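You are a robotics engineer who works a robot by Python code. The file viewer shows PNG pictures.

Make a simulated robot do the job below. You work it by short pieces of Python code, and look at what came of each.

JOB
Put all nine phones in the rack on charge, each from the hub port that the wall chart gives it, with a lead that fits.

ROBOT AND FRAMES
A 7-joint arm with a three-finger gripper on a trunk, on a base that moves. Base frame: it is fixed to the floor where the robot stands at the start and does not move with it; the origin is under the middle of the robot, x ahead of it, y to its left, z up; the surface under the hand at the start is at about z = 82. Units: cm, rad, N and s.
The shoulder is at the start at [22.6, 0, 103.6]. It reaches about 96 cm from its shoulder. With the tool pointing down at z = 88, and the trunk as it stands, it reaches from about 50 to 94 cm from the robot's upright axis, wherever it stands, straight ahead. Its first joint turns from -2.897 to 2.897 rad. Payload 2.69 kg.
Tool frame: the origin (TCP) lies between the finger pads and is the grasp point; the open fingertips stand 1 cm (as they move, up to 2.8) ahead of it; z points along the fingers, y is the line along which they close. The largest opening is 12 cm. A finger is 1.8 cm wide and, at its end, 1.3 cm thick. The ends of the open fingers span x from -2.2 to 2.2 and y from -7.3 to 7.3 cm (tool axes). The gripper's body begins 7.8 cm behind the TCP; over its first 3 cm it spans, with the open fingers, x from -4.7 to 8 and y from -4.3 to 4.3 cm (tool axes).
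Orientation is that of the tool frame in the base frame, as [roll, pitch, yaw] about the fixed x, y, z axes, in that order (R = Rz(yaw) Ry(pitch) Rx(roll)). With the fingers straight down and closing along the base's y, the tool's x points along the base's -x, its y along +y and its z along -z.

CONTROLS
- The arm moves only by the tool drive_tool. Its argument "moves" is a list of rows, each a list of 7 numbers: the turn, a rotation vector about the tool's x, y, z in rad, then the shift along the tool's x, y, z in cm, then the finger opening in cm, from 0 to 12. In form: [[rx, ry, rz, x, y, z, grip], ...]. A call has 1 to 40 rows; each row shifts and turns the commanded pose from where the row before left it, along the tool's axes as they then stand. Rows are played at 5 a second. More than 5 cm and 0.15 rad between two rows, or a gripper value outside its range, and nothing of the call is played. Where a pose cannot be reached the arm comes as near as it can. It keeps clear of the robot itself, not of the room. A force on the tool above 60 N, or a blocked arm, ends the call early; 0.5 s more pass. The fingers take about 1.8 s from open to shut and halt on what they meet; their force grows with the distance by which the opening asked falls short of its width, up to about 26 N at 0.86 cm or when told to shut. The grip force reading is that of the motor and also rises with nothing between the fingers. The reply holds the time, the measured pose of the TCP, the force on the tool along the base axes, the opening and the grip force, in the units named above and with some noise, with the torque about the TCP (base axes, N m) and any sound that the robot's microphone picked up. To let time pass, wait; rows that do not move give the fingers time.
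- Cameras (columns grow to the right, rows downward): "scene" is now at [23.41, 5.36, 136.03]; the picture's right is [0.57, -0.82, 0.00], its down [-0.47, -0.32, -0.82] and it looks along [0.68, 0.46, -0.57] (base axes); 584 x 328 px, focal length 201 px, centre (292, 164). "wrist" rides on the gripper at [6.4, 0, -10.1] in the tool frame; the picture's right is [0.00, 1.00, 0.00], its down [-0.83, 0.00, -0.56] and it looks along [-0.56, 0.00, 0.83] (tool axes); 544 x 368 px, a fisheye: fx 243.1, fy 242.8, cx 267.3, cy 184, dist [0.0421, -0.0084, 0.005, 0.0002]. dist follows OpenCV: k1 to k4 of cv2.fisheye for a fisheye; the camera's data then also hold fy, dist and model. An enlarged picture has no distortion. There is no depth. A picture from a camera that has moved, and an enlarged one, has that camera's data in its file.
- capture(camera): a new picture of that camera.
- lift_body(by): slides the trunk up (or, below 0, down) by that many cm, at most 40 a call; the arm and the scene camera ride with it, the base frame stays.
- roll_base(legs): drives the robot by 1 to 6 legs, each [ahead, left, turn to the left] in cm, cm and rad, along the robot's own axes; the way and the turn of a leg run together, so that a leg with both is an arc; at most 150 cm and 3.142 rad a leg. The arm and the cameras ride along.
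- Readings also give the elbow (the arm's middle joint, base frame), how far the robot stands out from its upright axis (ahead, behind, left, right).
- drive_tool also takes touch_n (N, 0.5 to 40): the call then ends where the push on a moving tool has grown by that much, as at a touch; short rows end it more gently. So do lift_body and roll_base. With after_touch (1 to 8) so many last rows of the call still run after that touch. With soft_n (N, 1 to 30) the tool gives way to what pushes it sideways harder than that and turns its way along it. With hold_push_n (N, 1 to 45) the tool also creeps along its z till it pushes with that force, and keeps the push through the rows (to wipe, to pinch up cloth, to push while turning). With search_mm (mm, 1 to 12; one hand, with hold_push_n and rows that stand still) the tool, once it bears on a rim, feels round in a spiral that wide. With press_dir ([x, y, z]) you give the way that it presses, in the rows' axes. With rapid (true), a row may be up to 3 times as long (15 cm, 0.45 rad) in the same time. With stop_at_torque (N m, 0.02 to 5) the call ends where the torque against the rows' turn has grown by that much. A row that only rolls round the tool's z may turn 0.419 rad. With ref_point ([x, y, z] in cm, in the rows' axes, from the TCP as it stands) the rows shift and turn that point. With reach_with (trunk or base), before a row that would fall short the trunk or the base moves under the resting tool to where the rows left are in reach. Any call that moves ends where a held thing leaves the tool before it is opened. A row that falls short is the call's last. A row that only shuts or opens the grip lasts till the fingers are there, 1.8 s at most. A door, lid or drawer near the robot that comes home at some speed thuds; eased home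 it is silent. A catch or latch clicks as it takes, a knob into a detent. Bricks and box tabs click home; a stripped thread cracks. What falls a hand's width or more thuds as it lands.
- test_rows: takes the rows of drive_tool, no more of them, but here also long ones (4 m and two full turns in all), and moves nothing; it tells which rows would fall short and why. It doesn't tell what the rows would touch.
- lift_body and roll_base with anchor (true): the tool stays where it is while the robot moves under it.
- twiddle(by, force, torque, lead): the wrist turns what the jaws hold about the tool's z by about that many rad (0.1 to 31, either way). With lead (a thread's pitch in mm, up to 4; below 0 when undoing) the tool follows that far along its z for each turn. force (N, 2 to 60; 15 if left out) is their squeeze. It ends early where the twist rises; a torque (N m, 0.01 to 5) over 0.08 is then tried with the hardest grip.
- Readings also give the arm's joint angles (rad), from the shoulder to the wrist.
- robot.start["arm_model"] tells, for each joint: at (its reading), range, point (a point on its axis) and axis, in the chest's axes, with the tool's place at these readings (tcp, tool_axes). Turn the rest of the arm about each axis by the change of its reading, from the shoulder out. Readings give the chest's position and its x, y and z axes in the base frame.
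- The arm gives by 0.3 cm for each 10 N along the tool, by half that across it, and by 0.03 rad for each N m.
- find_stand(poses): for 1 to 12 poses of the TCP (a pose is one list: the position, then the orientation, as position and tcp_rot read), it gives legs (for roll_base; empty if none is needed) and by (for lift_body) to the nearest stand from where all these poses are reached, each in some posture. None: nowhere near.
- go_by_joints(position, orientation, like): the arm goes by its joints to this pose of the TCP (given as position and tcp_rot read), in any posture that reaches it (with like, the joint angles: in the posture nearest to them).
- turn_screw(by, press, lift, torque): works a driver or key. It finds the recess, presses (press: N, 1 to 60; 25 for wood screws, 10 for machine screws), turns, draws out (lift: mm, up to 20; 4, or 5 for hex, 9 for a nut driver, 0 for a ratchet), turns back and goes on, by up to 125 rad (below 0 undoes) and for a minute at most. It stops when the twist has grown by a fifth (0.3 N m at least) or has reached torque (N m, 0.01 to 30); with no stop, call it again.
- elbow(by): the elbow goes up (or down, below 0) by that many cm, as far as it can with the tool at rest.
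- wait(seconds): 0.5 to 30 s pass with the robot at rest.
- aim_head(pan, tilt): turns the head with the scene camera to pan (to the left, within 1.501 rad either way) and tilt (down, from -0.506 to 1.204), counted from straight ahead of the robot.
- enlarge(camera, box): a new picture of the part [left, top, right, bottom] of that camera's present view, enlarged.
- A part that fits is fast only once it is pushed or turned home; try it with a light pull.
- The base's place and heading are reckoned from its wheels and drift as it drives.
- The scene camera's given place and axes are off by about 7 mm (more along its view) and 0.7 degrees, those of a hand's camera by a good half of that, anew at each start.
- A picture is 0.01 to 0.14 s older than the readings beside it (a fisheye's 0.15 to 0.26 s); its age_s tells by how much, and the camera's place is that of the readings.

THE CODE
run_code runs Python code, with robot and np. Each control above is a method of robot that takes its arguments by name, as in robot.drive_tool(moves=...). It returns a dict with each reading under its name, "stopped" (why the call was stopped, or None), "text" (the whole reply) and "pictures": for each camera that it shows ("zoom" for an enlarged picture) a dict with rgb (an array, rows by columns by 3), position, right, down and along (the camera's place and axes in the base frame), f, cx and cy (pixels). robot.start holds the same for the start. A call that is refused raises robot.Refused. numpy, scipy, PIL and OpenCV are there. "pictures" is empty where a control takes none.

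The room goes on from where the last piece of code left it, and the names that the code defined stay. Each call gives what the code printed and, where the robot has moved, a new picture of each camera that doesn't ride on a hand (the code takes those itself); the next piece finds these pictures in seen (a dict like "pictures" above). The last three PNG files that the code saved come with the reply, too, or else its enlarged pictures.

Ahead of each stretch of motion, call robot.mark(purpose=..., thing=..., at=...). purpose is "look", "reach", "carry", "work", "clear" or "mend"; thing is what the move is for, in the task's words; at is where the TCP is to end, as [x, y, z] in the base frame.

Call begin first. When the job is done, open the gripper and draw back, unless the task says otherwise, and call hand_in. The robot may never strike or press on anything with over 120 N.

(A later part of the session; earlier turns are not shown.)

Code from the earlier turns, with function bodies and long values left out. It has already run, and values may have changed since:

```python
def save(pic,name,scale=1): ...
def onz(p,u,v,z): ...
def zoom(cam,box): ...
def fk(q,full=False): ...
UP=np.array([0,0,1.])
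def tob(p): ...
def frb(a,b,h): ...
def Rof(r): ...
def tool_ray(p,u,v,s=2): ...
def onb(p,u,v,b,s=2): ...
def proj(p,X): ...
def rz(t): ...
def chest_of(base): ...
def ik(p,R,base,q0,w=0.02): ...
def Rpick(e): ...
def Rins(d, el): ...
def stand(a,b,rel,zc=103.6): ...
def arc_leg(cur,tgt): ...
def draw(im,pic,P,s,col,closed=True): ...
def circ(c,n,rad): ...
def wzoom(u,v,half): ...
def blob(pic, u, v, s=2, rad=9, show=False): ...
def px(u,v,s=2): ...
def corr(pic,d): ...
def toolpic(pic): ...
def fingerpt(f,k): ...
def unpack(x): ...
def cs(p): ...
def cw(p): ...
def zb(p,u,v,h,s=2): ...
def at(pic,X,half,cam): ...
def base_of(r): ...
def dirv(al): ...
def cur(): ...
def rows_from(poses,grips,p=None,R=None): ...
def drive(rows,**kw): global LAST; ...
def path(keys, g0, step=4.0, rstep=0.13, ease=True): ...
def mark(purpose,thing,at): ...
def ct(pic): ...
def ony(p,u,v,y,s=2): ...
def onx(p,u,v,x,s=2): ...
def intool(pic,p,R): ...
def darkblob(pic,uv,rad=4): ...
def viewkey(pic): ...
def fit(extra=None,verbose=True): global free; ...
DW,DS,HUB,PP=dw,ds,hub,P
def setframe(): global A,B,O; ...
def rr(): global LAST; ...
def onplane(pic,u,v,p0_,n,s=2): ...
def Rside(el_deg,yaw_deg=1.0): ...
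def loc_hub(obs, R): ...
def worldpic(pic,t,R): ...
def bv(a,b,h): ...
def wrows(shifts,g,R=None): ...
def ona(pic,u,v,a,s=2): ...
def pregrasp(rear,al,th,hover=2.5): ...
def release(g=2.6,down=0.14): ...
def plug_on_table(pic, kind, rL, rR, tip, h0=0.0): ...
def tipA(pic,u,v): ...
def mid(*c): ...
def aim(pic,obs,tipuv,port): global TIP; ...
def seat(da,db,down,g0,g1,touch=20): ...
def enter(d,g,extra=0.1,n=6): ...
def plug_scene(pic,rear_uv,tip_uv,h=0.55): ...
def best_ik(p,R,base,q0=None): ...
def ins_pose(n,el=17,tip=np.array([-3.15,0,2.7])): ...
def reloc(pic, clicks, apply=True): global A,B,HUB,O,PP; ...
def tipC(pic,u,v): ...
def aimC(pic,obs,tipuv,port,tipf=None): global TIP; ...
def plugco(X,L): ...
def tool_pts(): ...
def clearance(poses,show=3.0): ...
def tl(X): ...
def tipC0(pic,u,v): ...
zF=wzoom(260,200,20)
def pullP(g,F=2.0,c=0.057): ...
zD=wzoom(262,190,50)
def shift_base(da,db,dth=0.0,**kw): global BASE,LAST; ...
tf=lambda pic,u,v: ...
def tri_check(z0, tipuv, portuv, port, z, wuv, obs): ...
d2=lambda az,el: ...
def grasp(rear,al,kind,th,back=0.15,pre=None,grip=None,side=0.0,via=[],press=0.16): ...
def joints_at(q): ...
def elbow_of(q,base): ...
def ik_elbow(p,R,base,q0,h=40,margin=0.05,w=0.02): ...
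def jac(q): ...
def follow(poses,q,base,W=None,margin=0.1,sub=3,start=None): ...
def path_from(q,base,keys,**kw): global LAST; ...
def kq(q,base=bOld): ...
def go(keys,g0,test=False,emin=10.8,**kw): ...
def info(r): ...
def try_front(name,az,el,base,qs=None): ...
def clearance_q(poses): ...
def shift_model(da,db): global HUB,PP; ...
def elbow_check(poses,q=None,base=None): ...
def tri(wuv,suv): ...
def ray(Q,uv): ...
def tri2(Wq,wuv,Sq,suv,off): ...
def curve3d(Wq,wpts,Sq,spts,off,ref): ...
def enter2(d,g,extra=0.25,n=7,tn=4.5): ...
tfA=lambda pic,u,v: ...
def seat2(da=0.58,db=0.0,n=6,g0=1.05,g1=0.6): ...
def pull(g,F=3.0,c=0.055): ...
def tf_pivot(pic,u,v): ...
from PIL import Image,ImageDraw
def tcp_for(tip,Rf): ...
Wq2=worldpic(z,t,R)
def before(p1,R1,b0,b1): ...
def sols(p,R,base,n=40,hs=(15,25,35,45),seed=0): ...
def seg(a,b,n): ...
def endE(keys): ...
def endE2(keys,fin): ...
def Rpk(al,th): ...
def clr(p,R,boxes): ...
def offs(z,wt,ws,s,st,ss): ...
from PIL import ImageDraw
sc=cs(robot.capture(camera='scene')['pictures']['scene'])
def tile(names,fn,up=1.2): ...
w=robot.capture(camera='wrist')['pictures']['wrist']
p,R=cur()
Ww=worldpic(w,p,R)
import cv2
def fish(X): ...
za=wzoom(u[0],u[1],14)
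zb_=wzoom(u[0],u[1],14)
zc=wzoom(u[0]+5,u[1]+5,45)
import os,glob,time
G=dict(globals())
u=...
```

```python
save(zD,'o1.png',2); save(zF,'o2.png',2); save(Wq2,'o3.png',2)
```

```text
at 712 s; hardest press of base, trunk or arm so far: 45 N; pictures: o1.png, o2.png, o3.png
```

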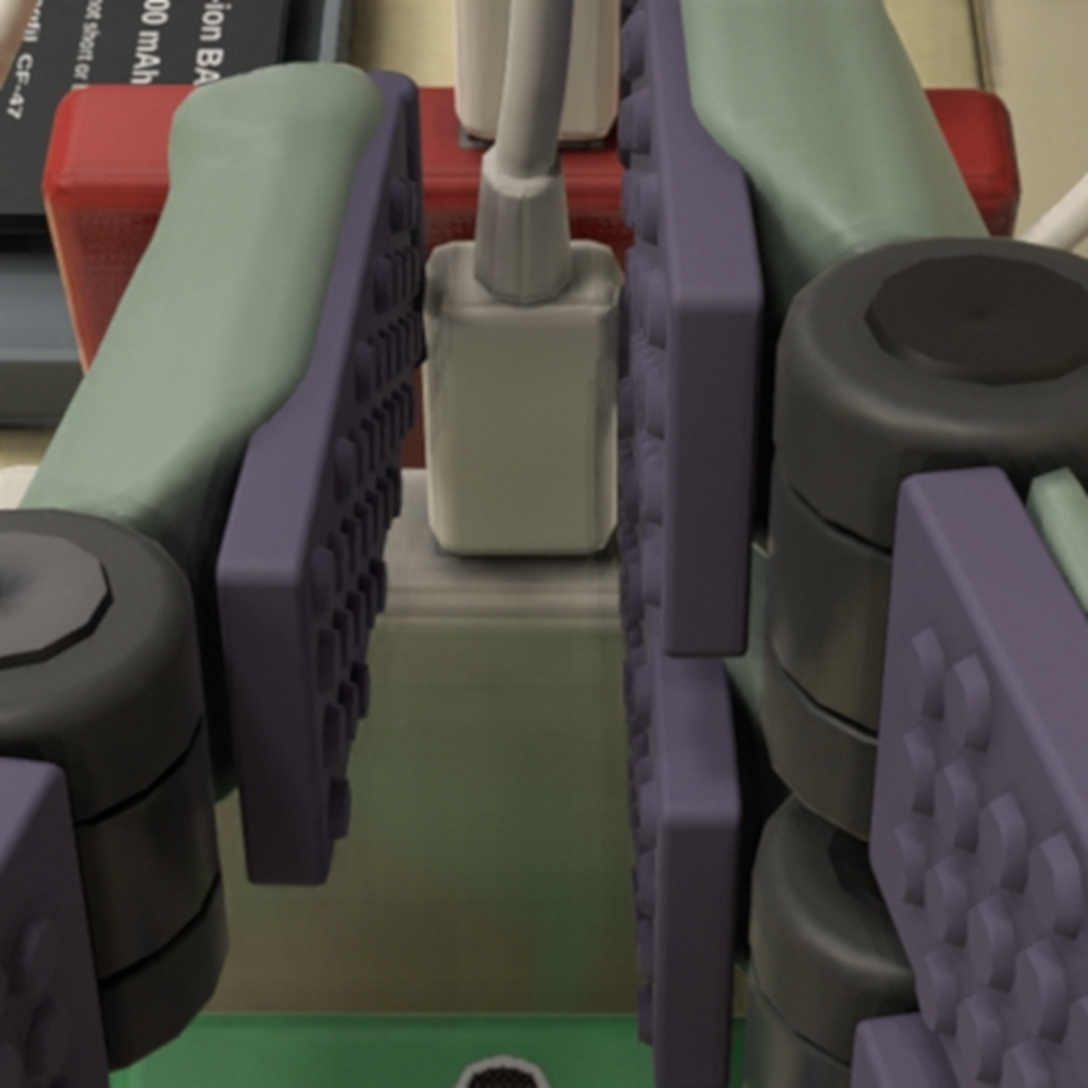

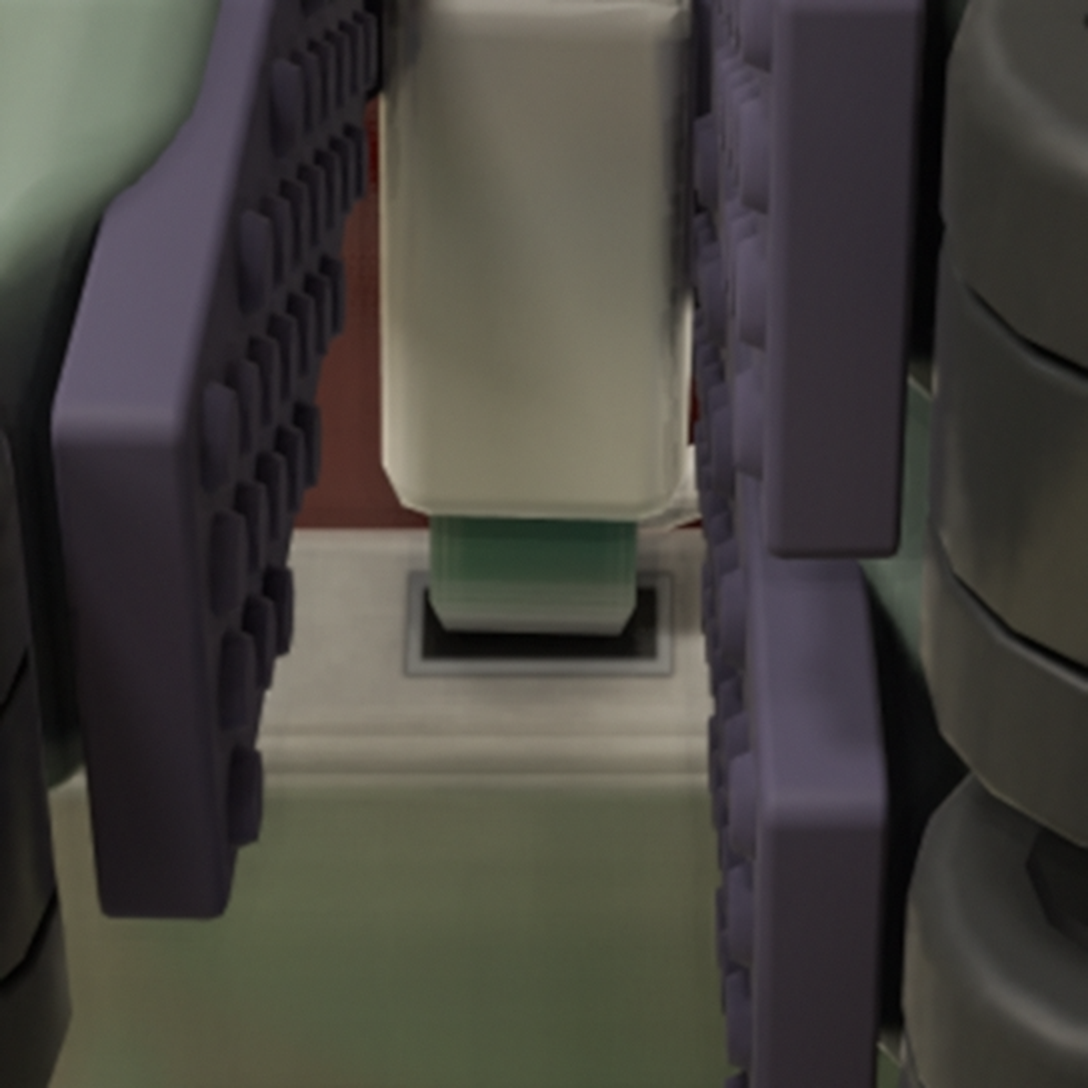

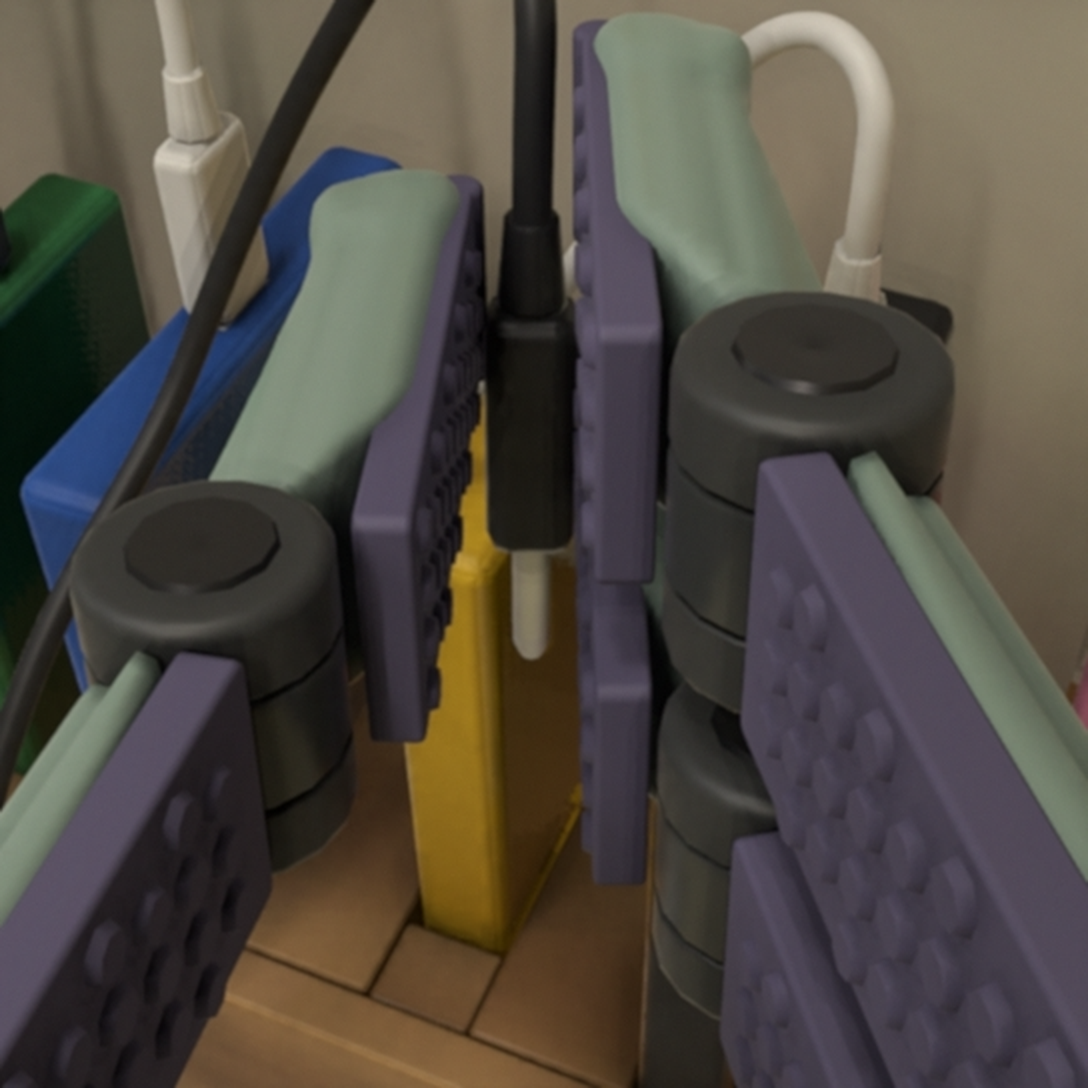

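```python
p,R=cur()
def vline(pic,world,base_uv,n,im):
    # draw the true vertical through the plug's base
    P0=PP[n]; a_=proj(world,P0)*2; b_=proj(world,P0+3.4*UP)*2; off=np.array(base_uv)-a_
    ImageDraw.Draw(im).line([tuple(a_+off),tuple(b_+off)],fill=(255,0,255),width=1); return b_+off,np.linalg.norm(b_-a_)
im=Image.fromarray(za['rgb']).resize((1088,1088),Image.LANCZOS); Wz=worldpic(za,p,R)
print('red',vline(za,Wz,(367,508),'red',im),'white',vline(za,Wz,(562,672),'white',im)); im.save('za.png')
im=Image.fromarray(zb_['rgb']).resize((1088,1088),Image.LANCZOS); Wz=worldpic(zb_,p,R)
print('blue',vline(zb_,Wz,(548,666),'blue',im)); im.save('zb.png')
s8=zoom('scene',[212,130,266,156]); im=Image.fromarray(s8['rgb']).resize((1168,656),Image.LANCZOS); Sz=cs(s8)
for n in ('red','white','blue'):
    a_=proj(Sz,PP[n])*2; b_=proj(Sz,PP[n]+3.4*UP)*2; ImageDraw.Draw(im).line([tuple(a_+[35,0]),tuple(b_+[35,0])],fill=(255,0,255),width=1); print(n,b_-a_)
im.save('s8.png')
```

```text
red (array([244.41,  50.15]), np.float64(473.9746242768552)) white (array([452.46, 209.85]), np.float64(474.9550630169105))
blue (array([472.23, 195.51]), np.float64(476.5537783860487))
red [ -58.02 -198.7 ]
white [ -47.54 -197.79]
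blue [ -27.67 -196.28]
at 712 s; hardest press of base, trunk or arm so far: 45 N; pictures: za.png, zb.png, s8.png
```

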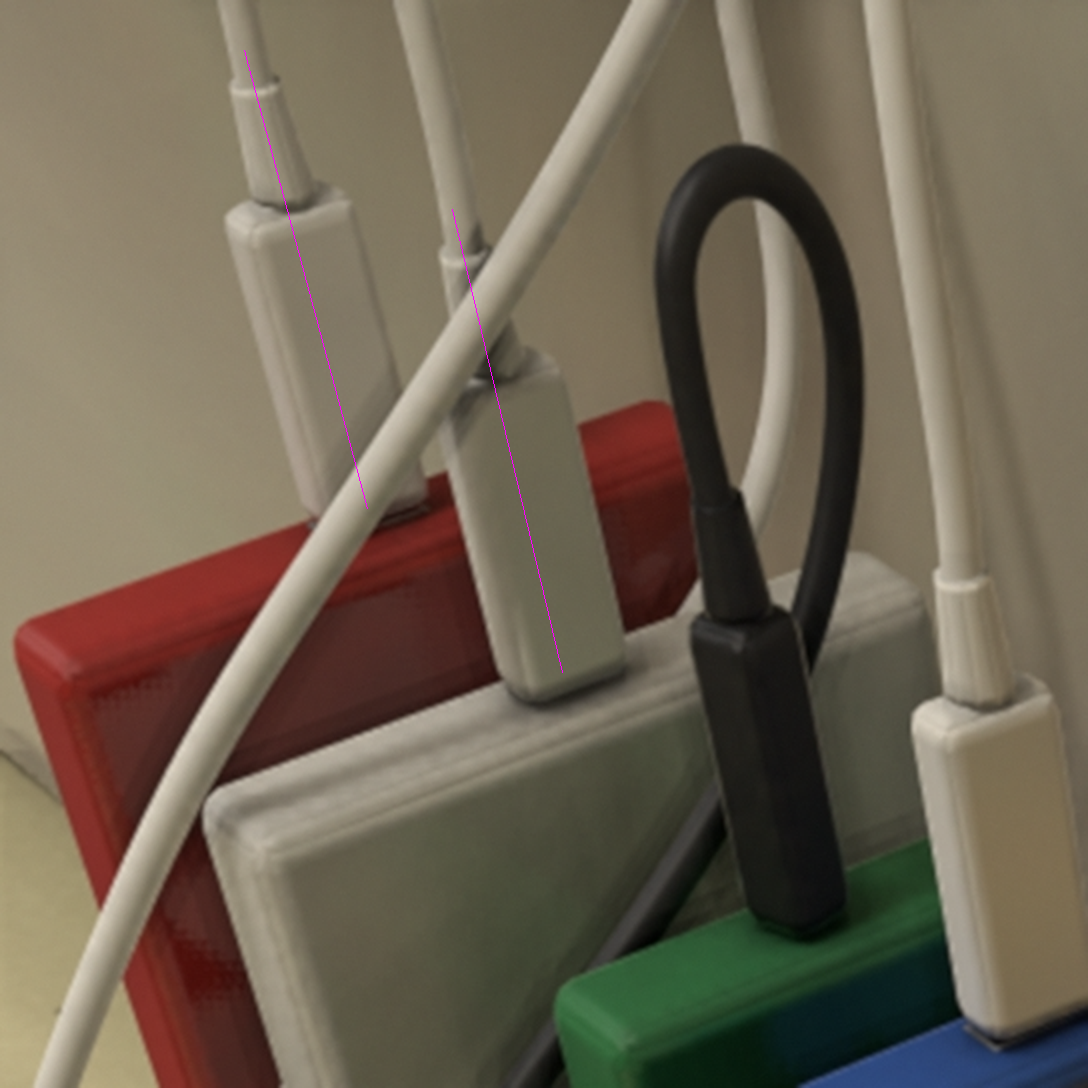

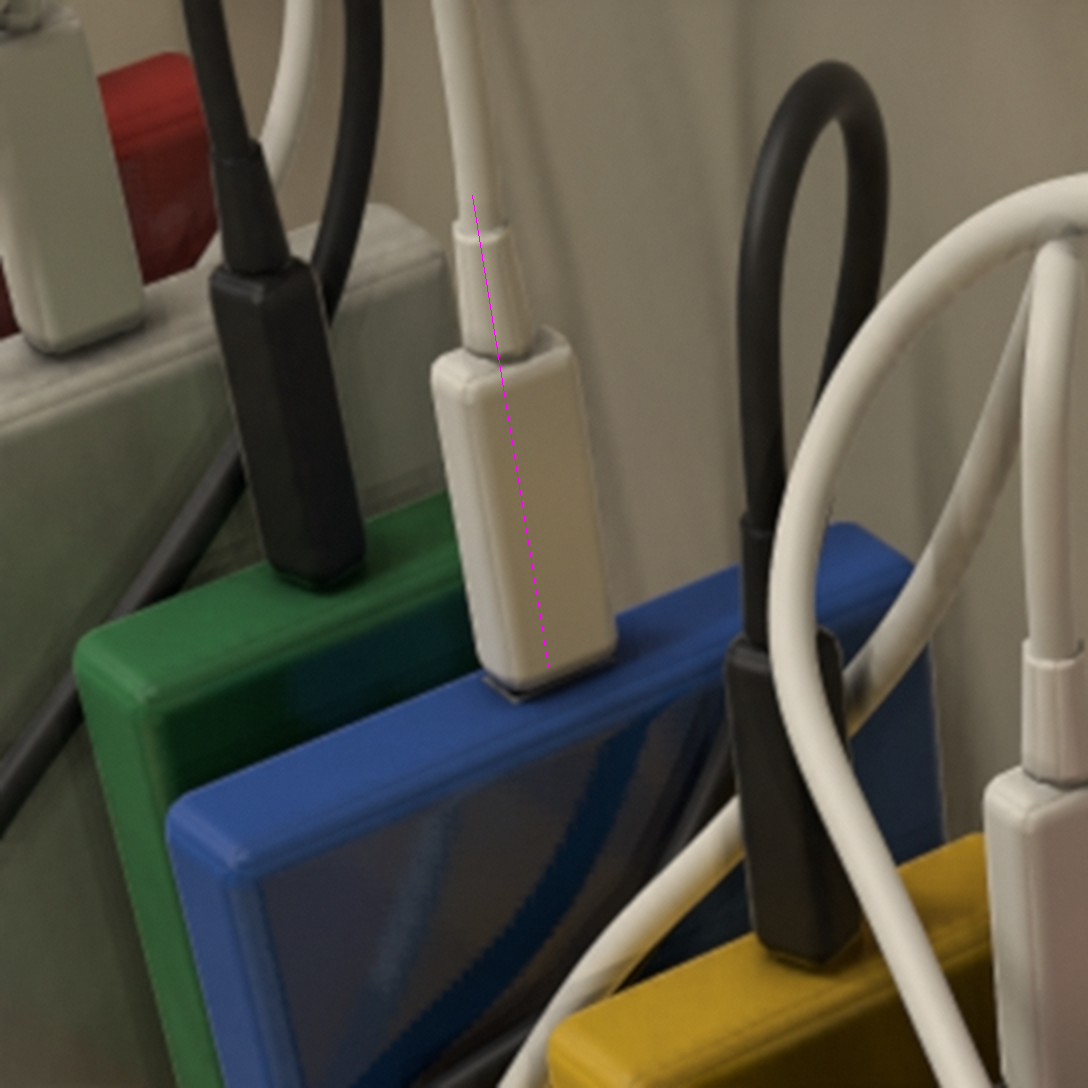

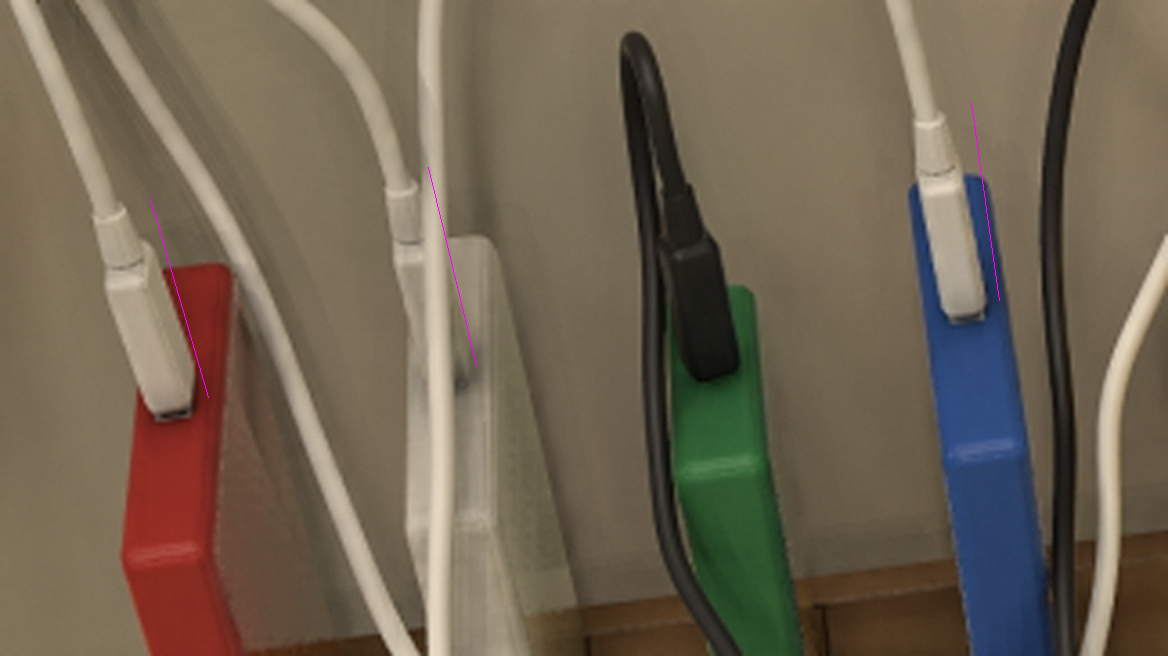

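```python
for n,fn in (('h2','za.png'),('h5','zb.png'),('h8','zc.png')):
    u=fish(PP[n]+0.8*UP); q_=wzoom(u[0],u[1],20); save(q_,fn,2)
```

```text
at 712 s; hardest press of base, trunk or arm so far: 45 N; pictures: za.png, zb.png, zc.png
```

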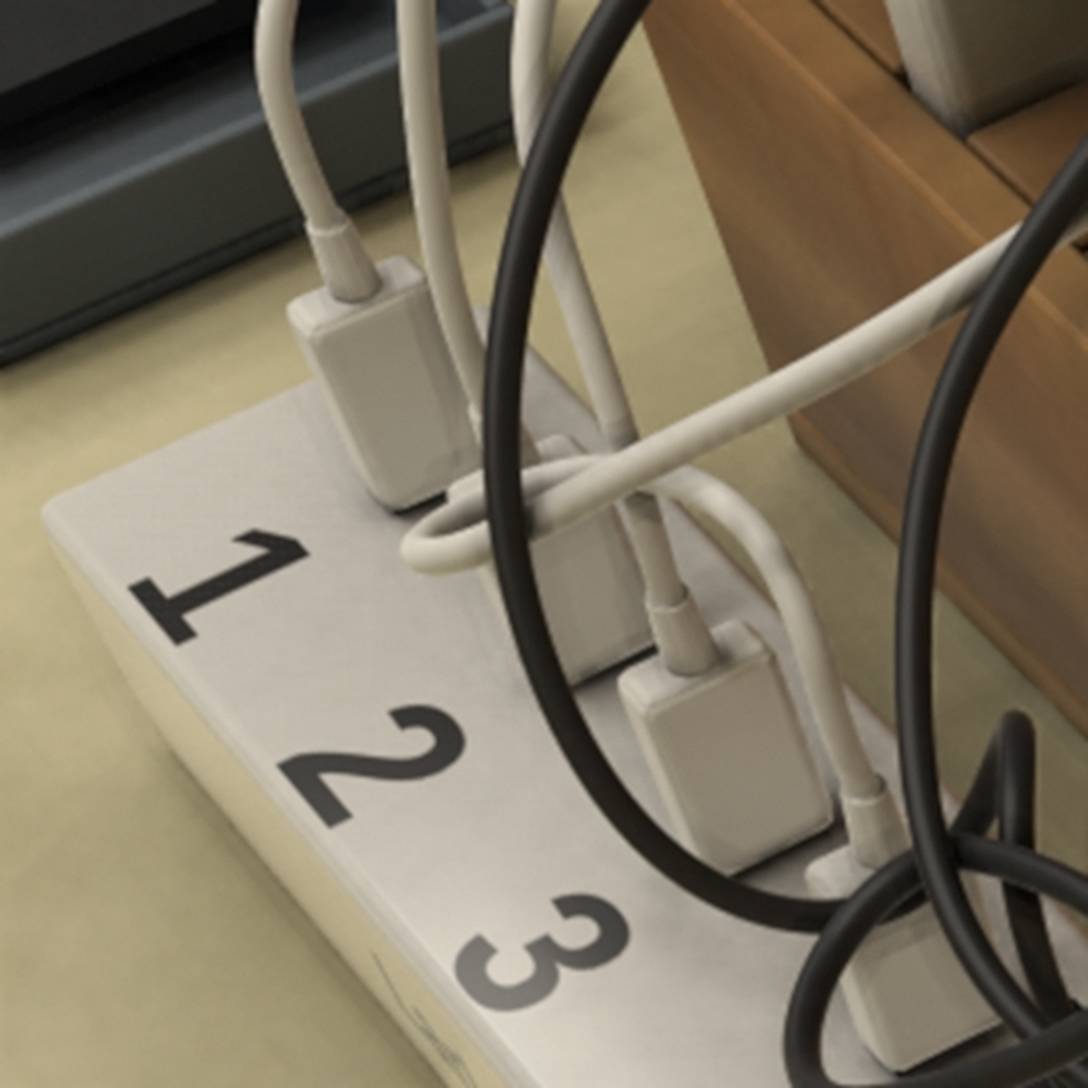

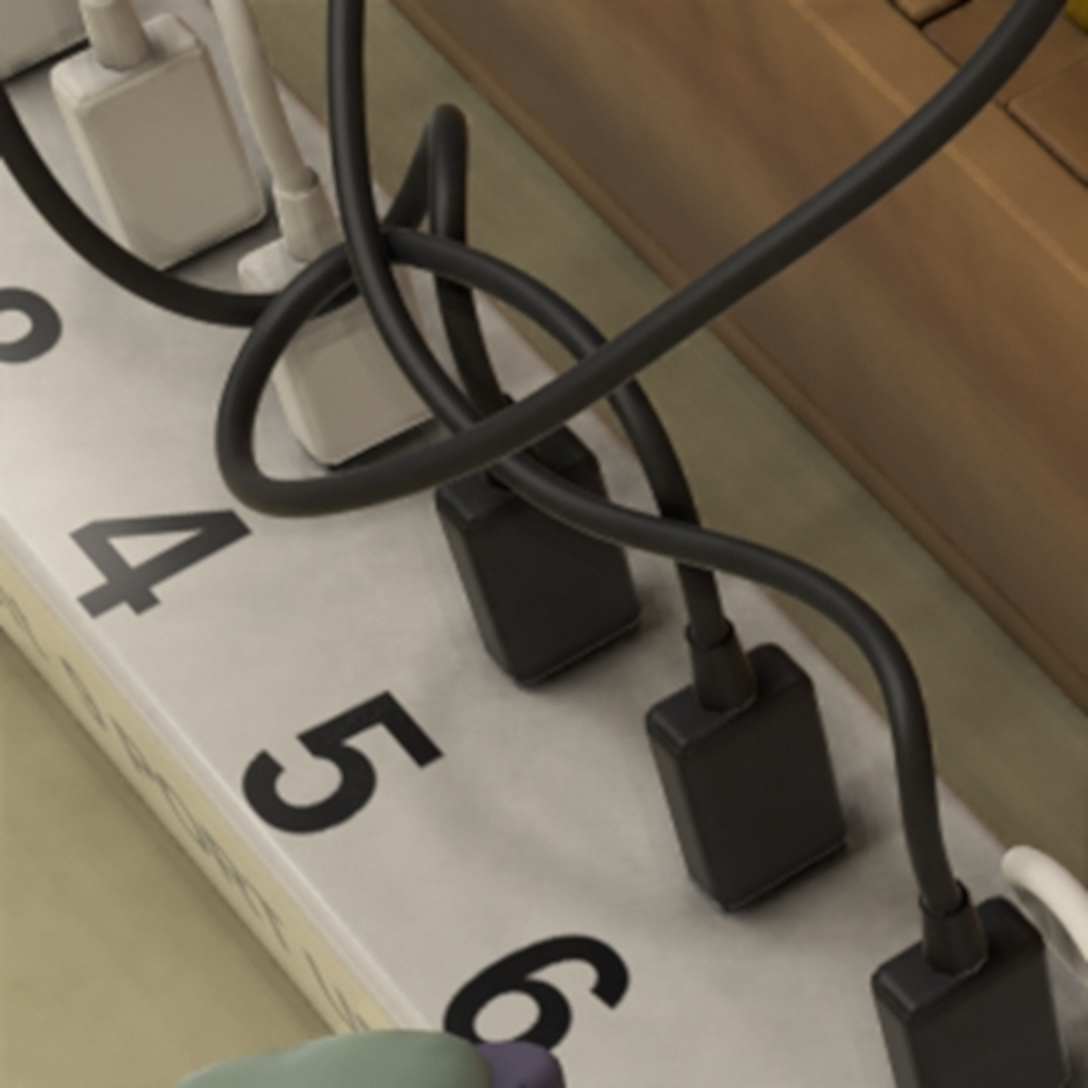

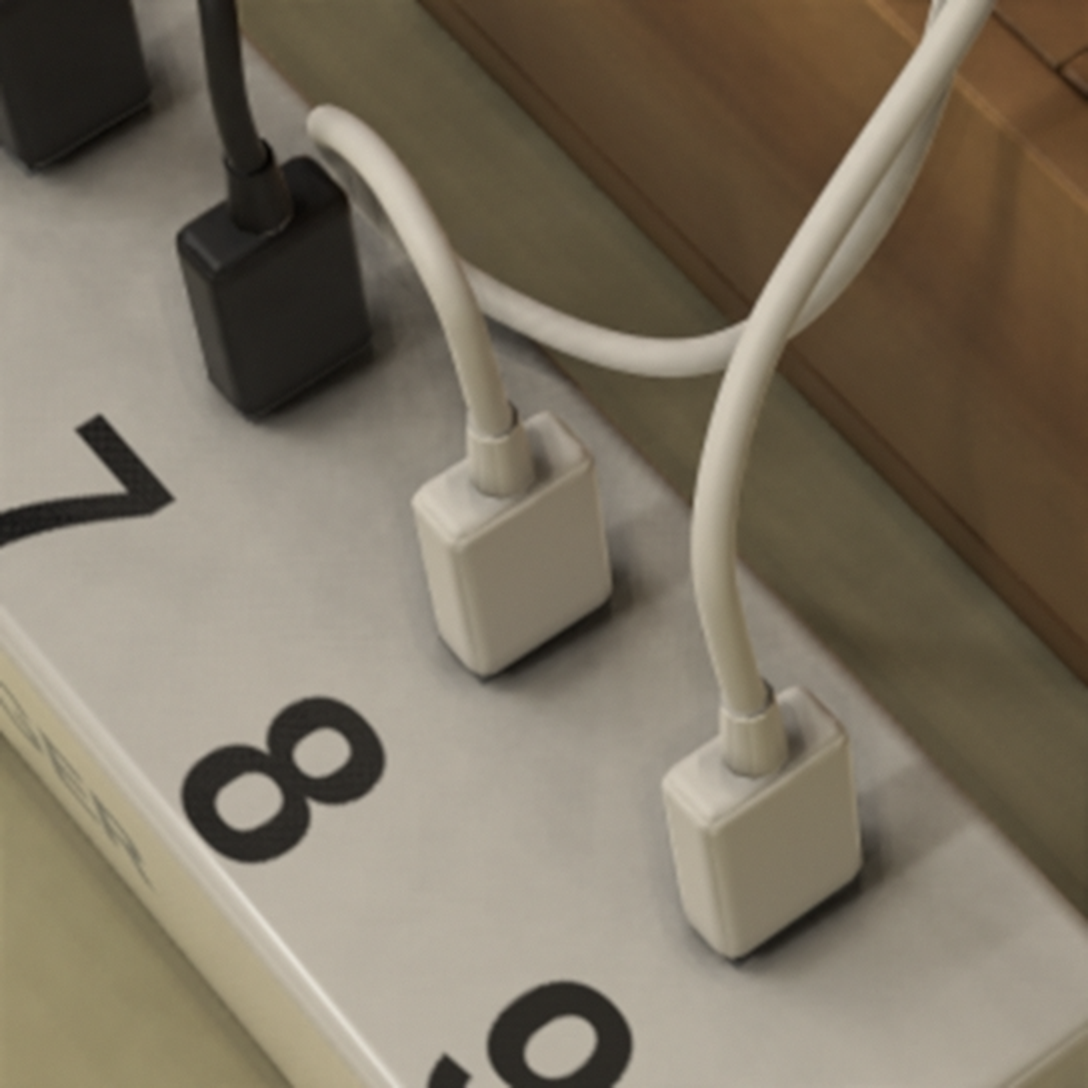

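Request:
hand_in()

```text
Handed in.
```

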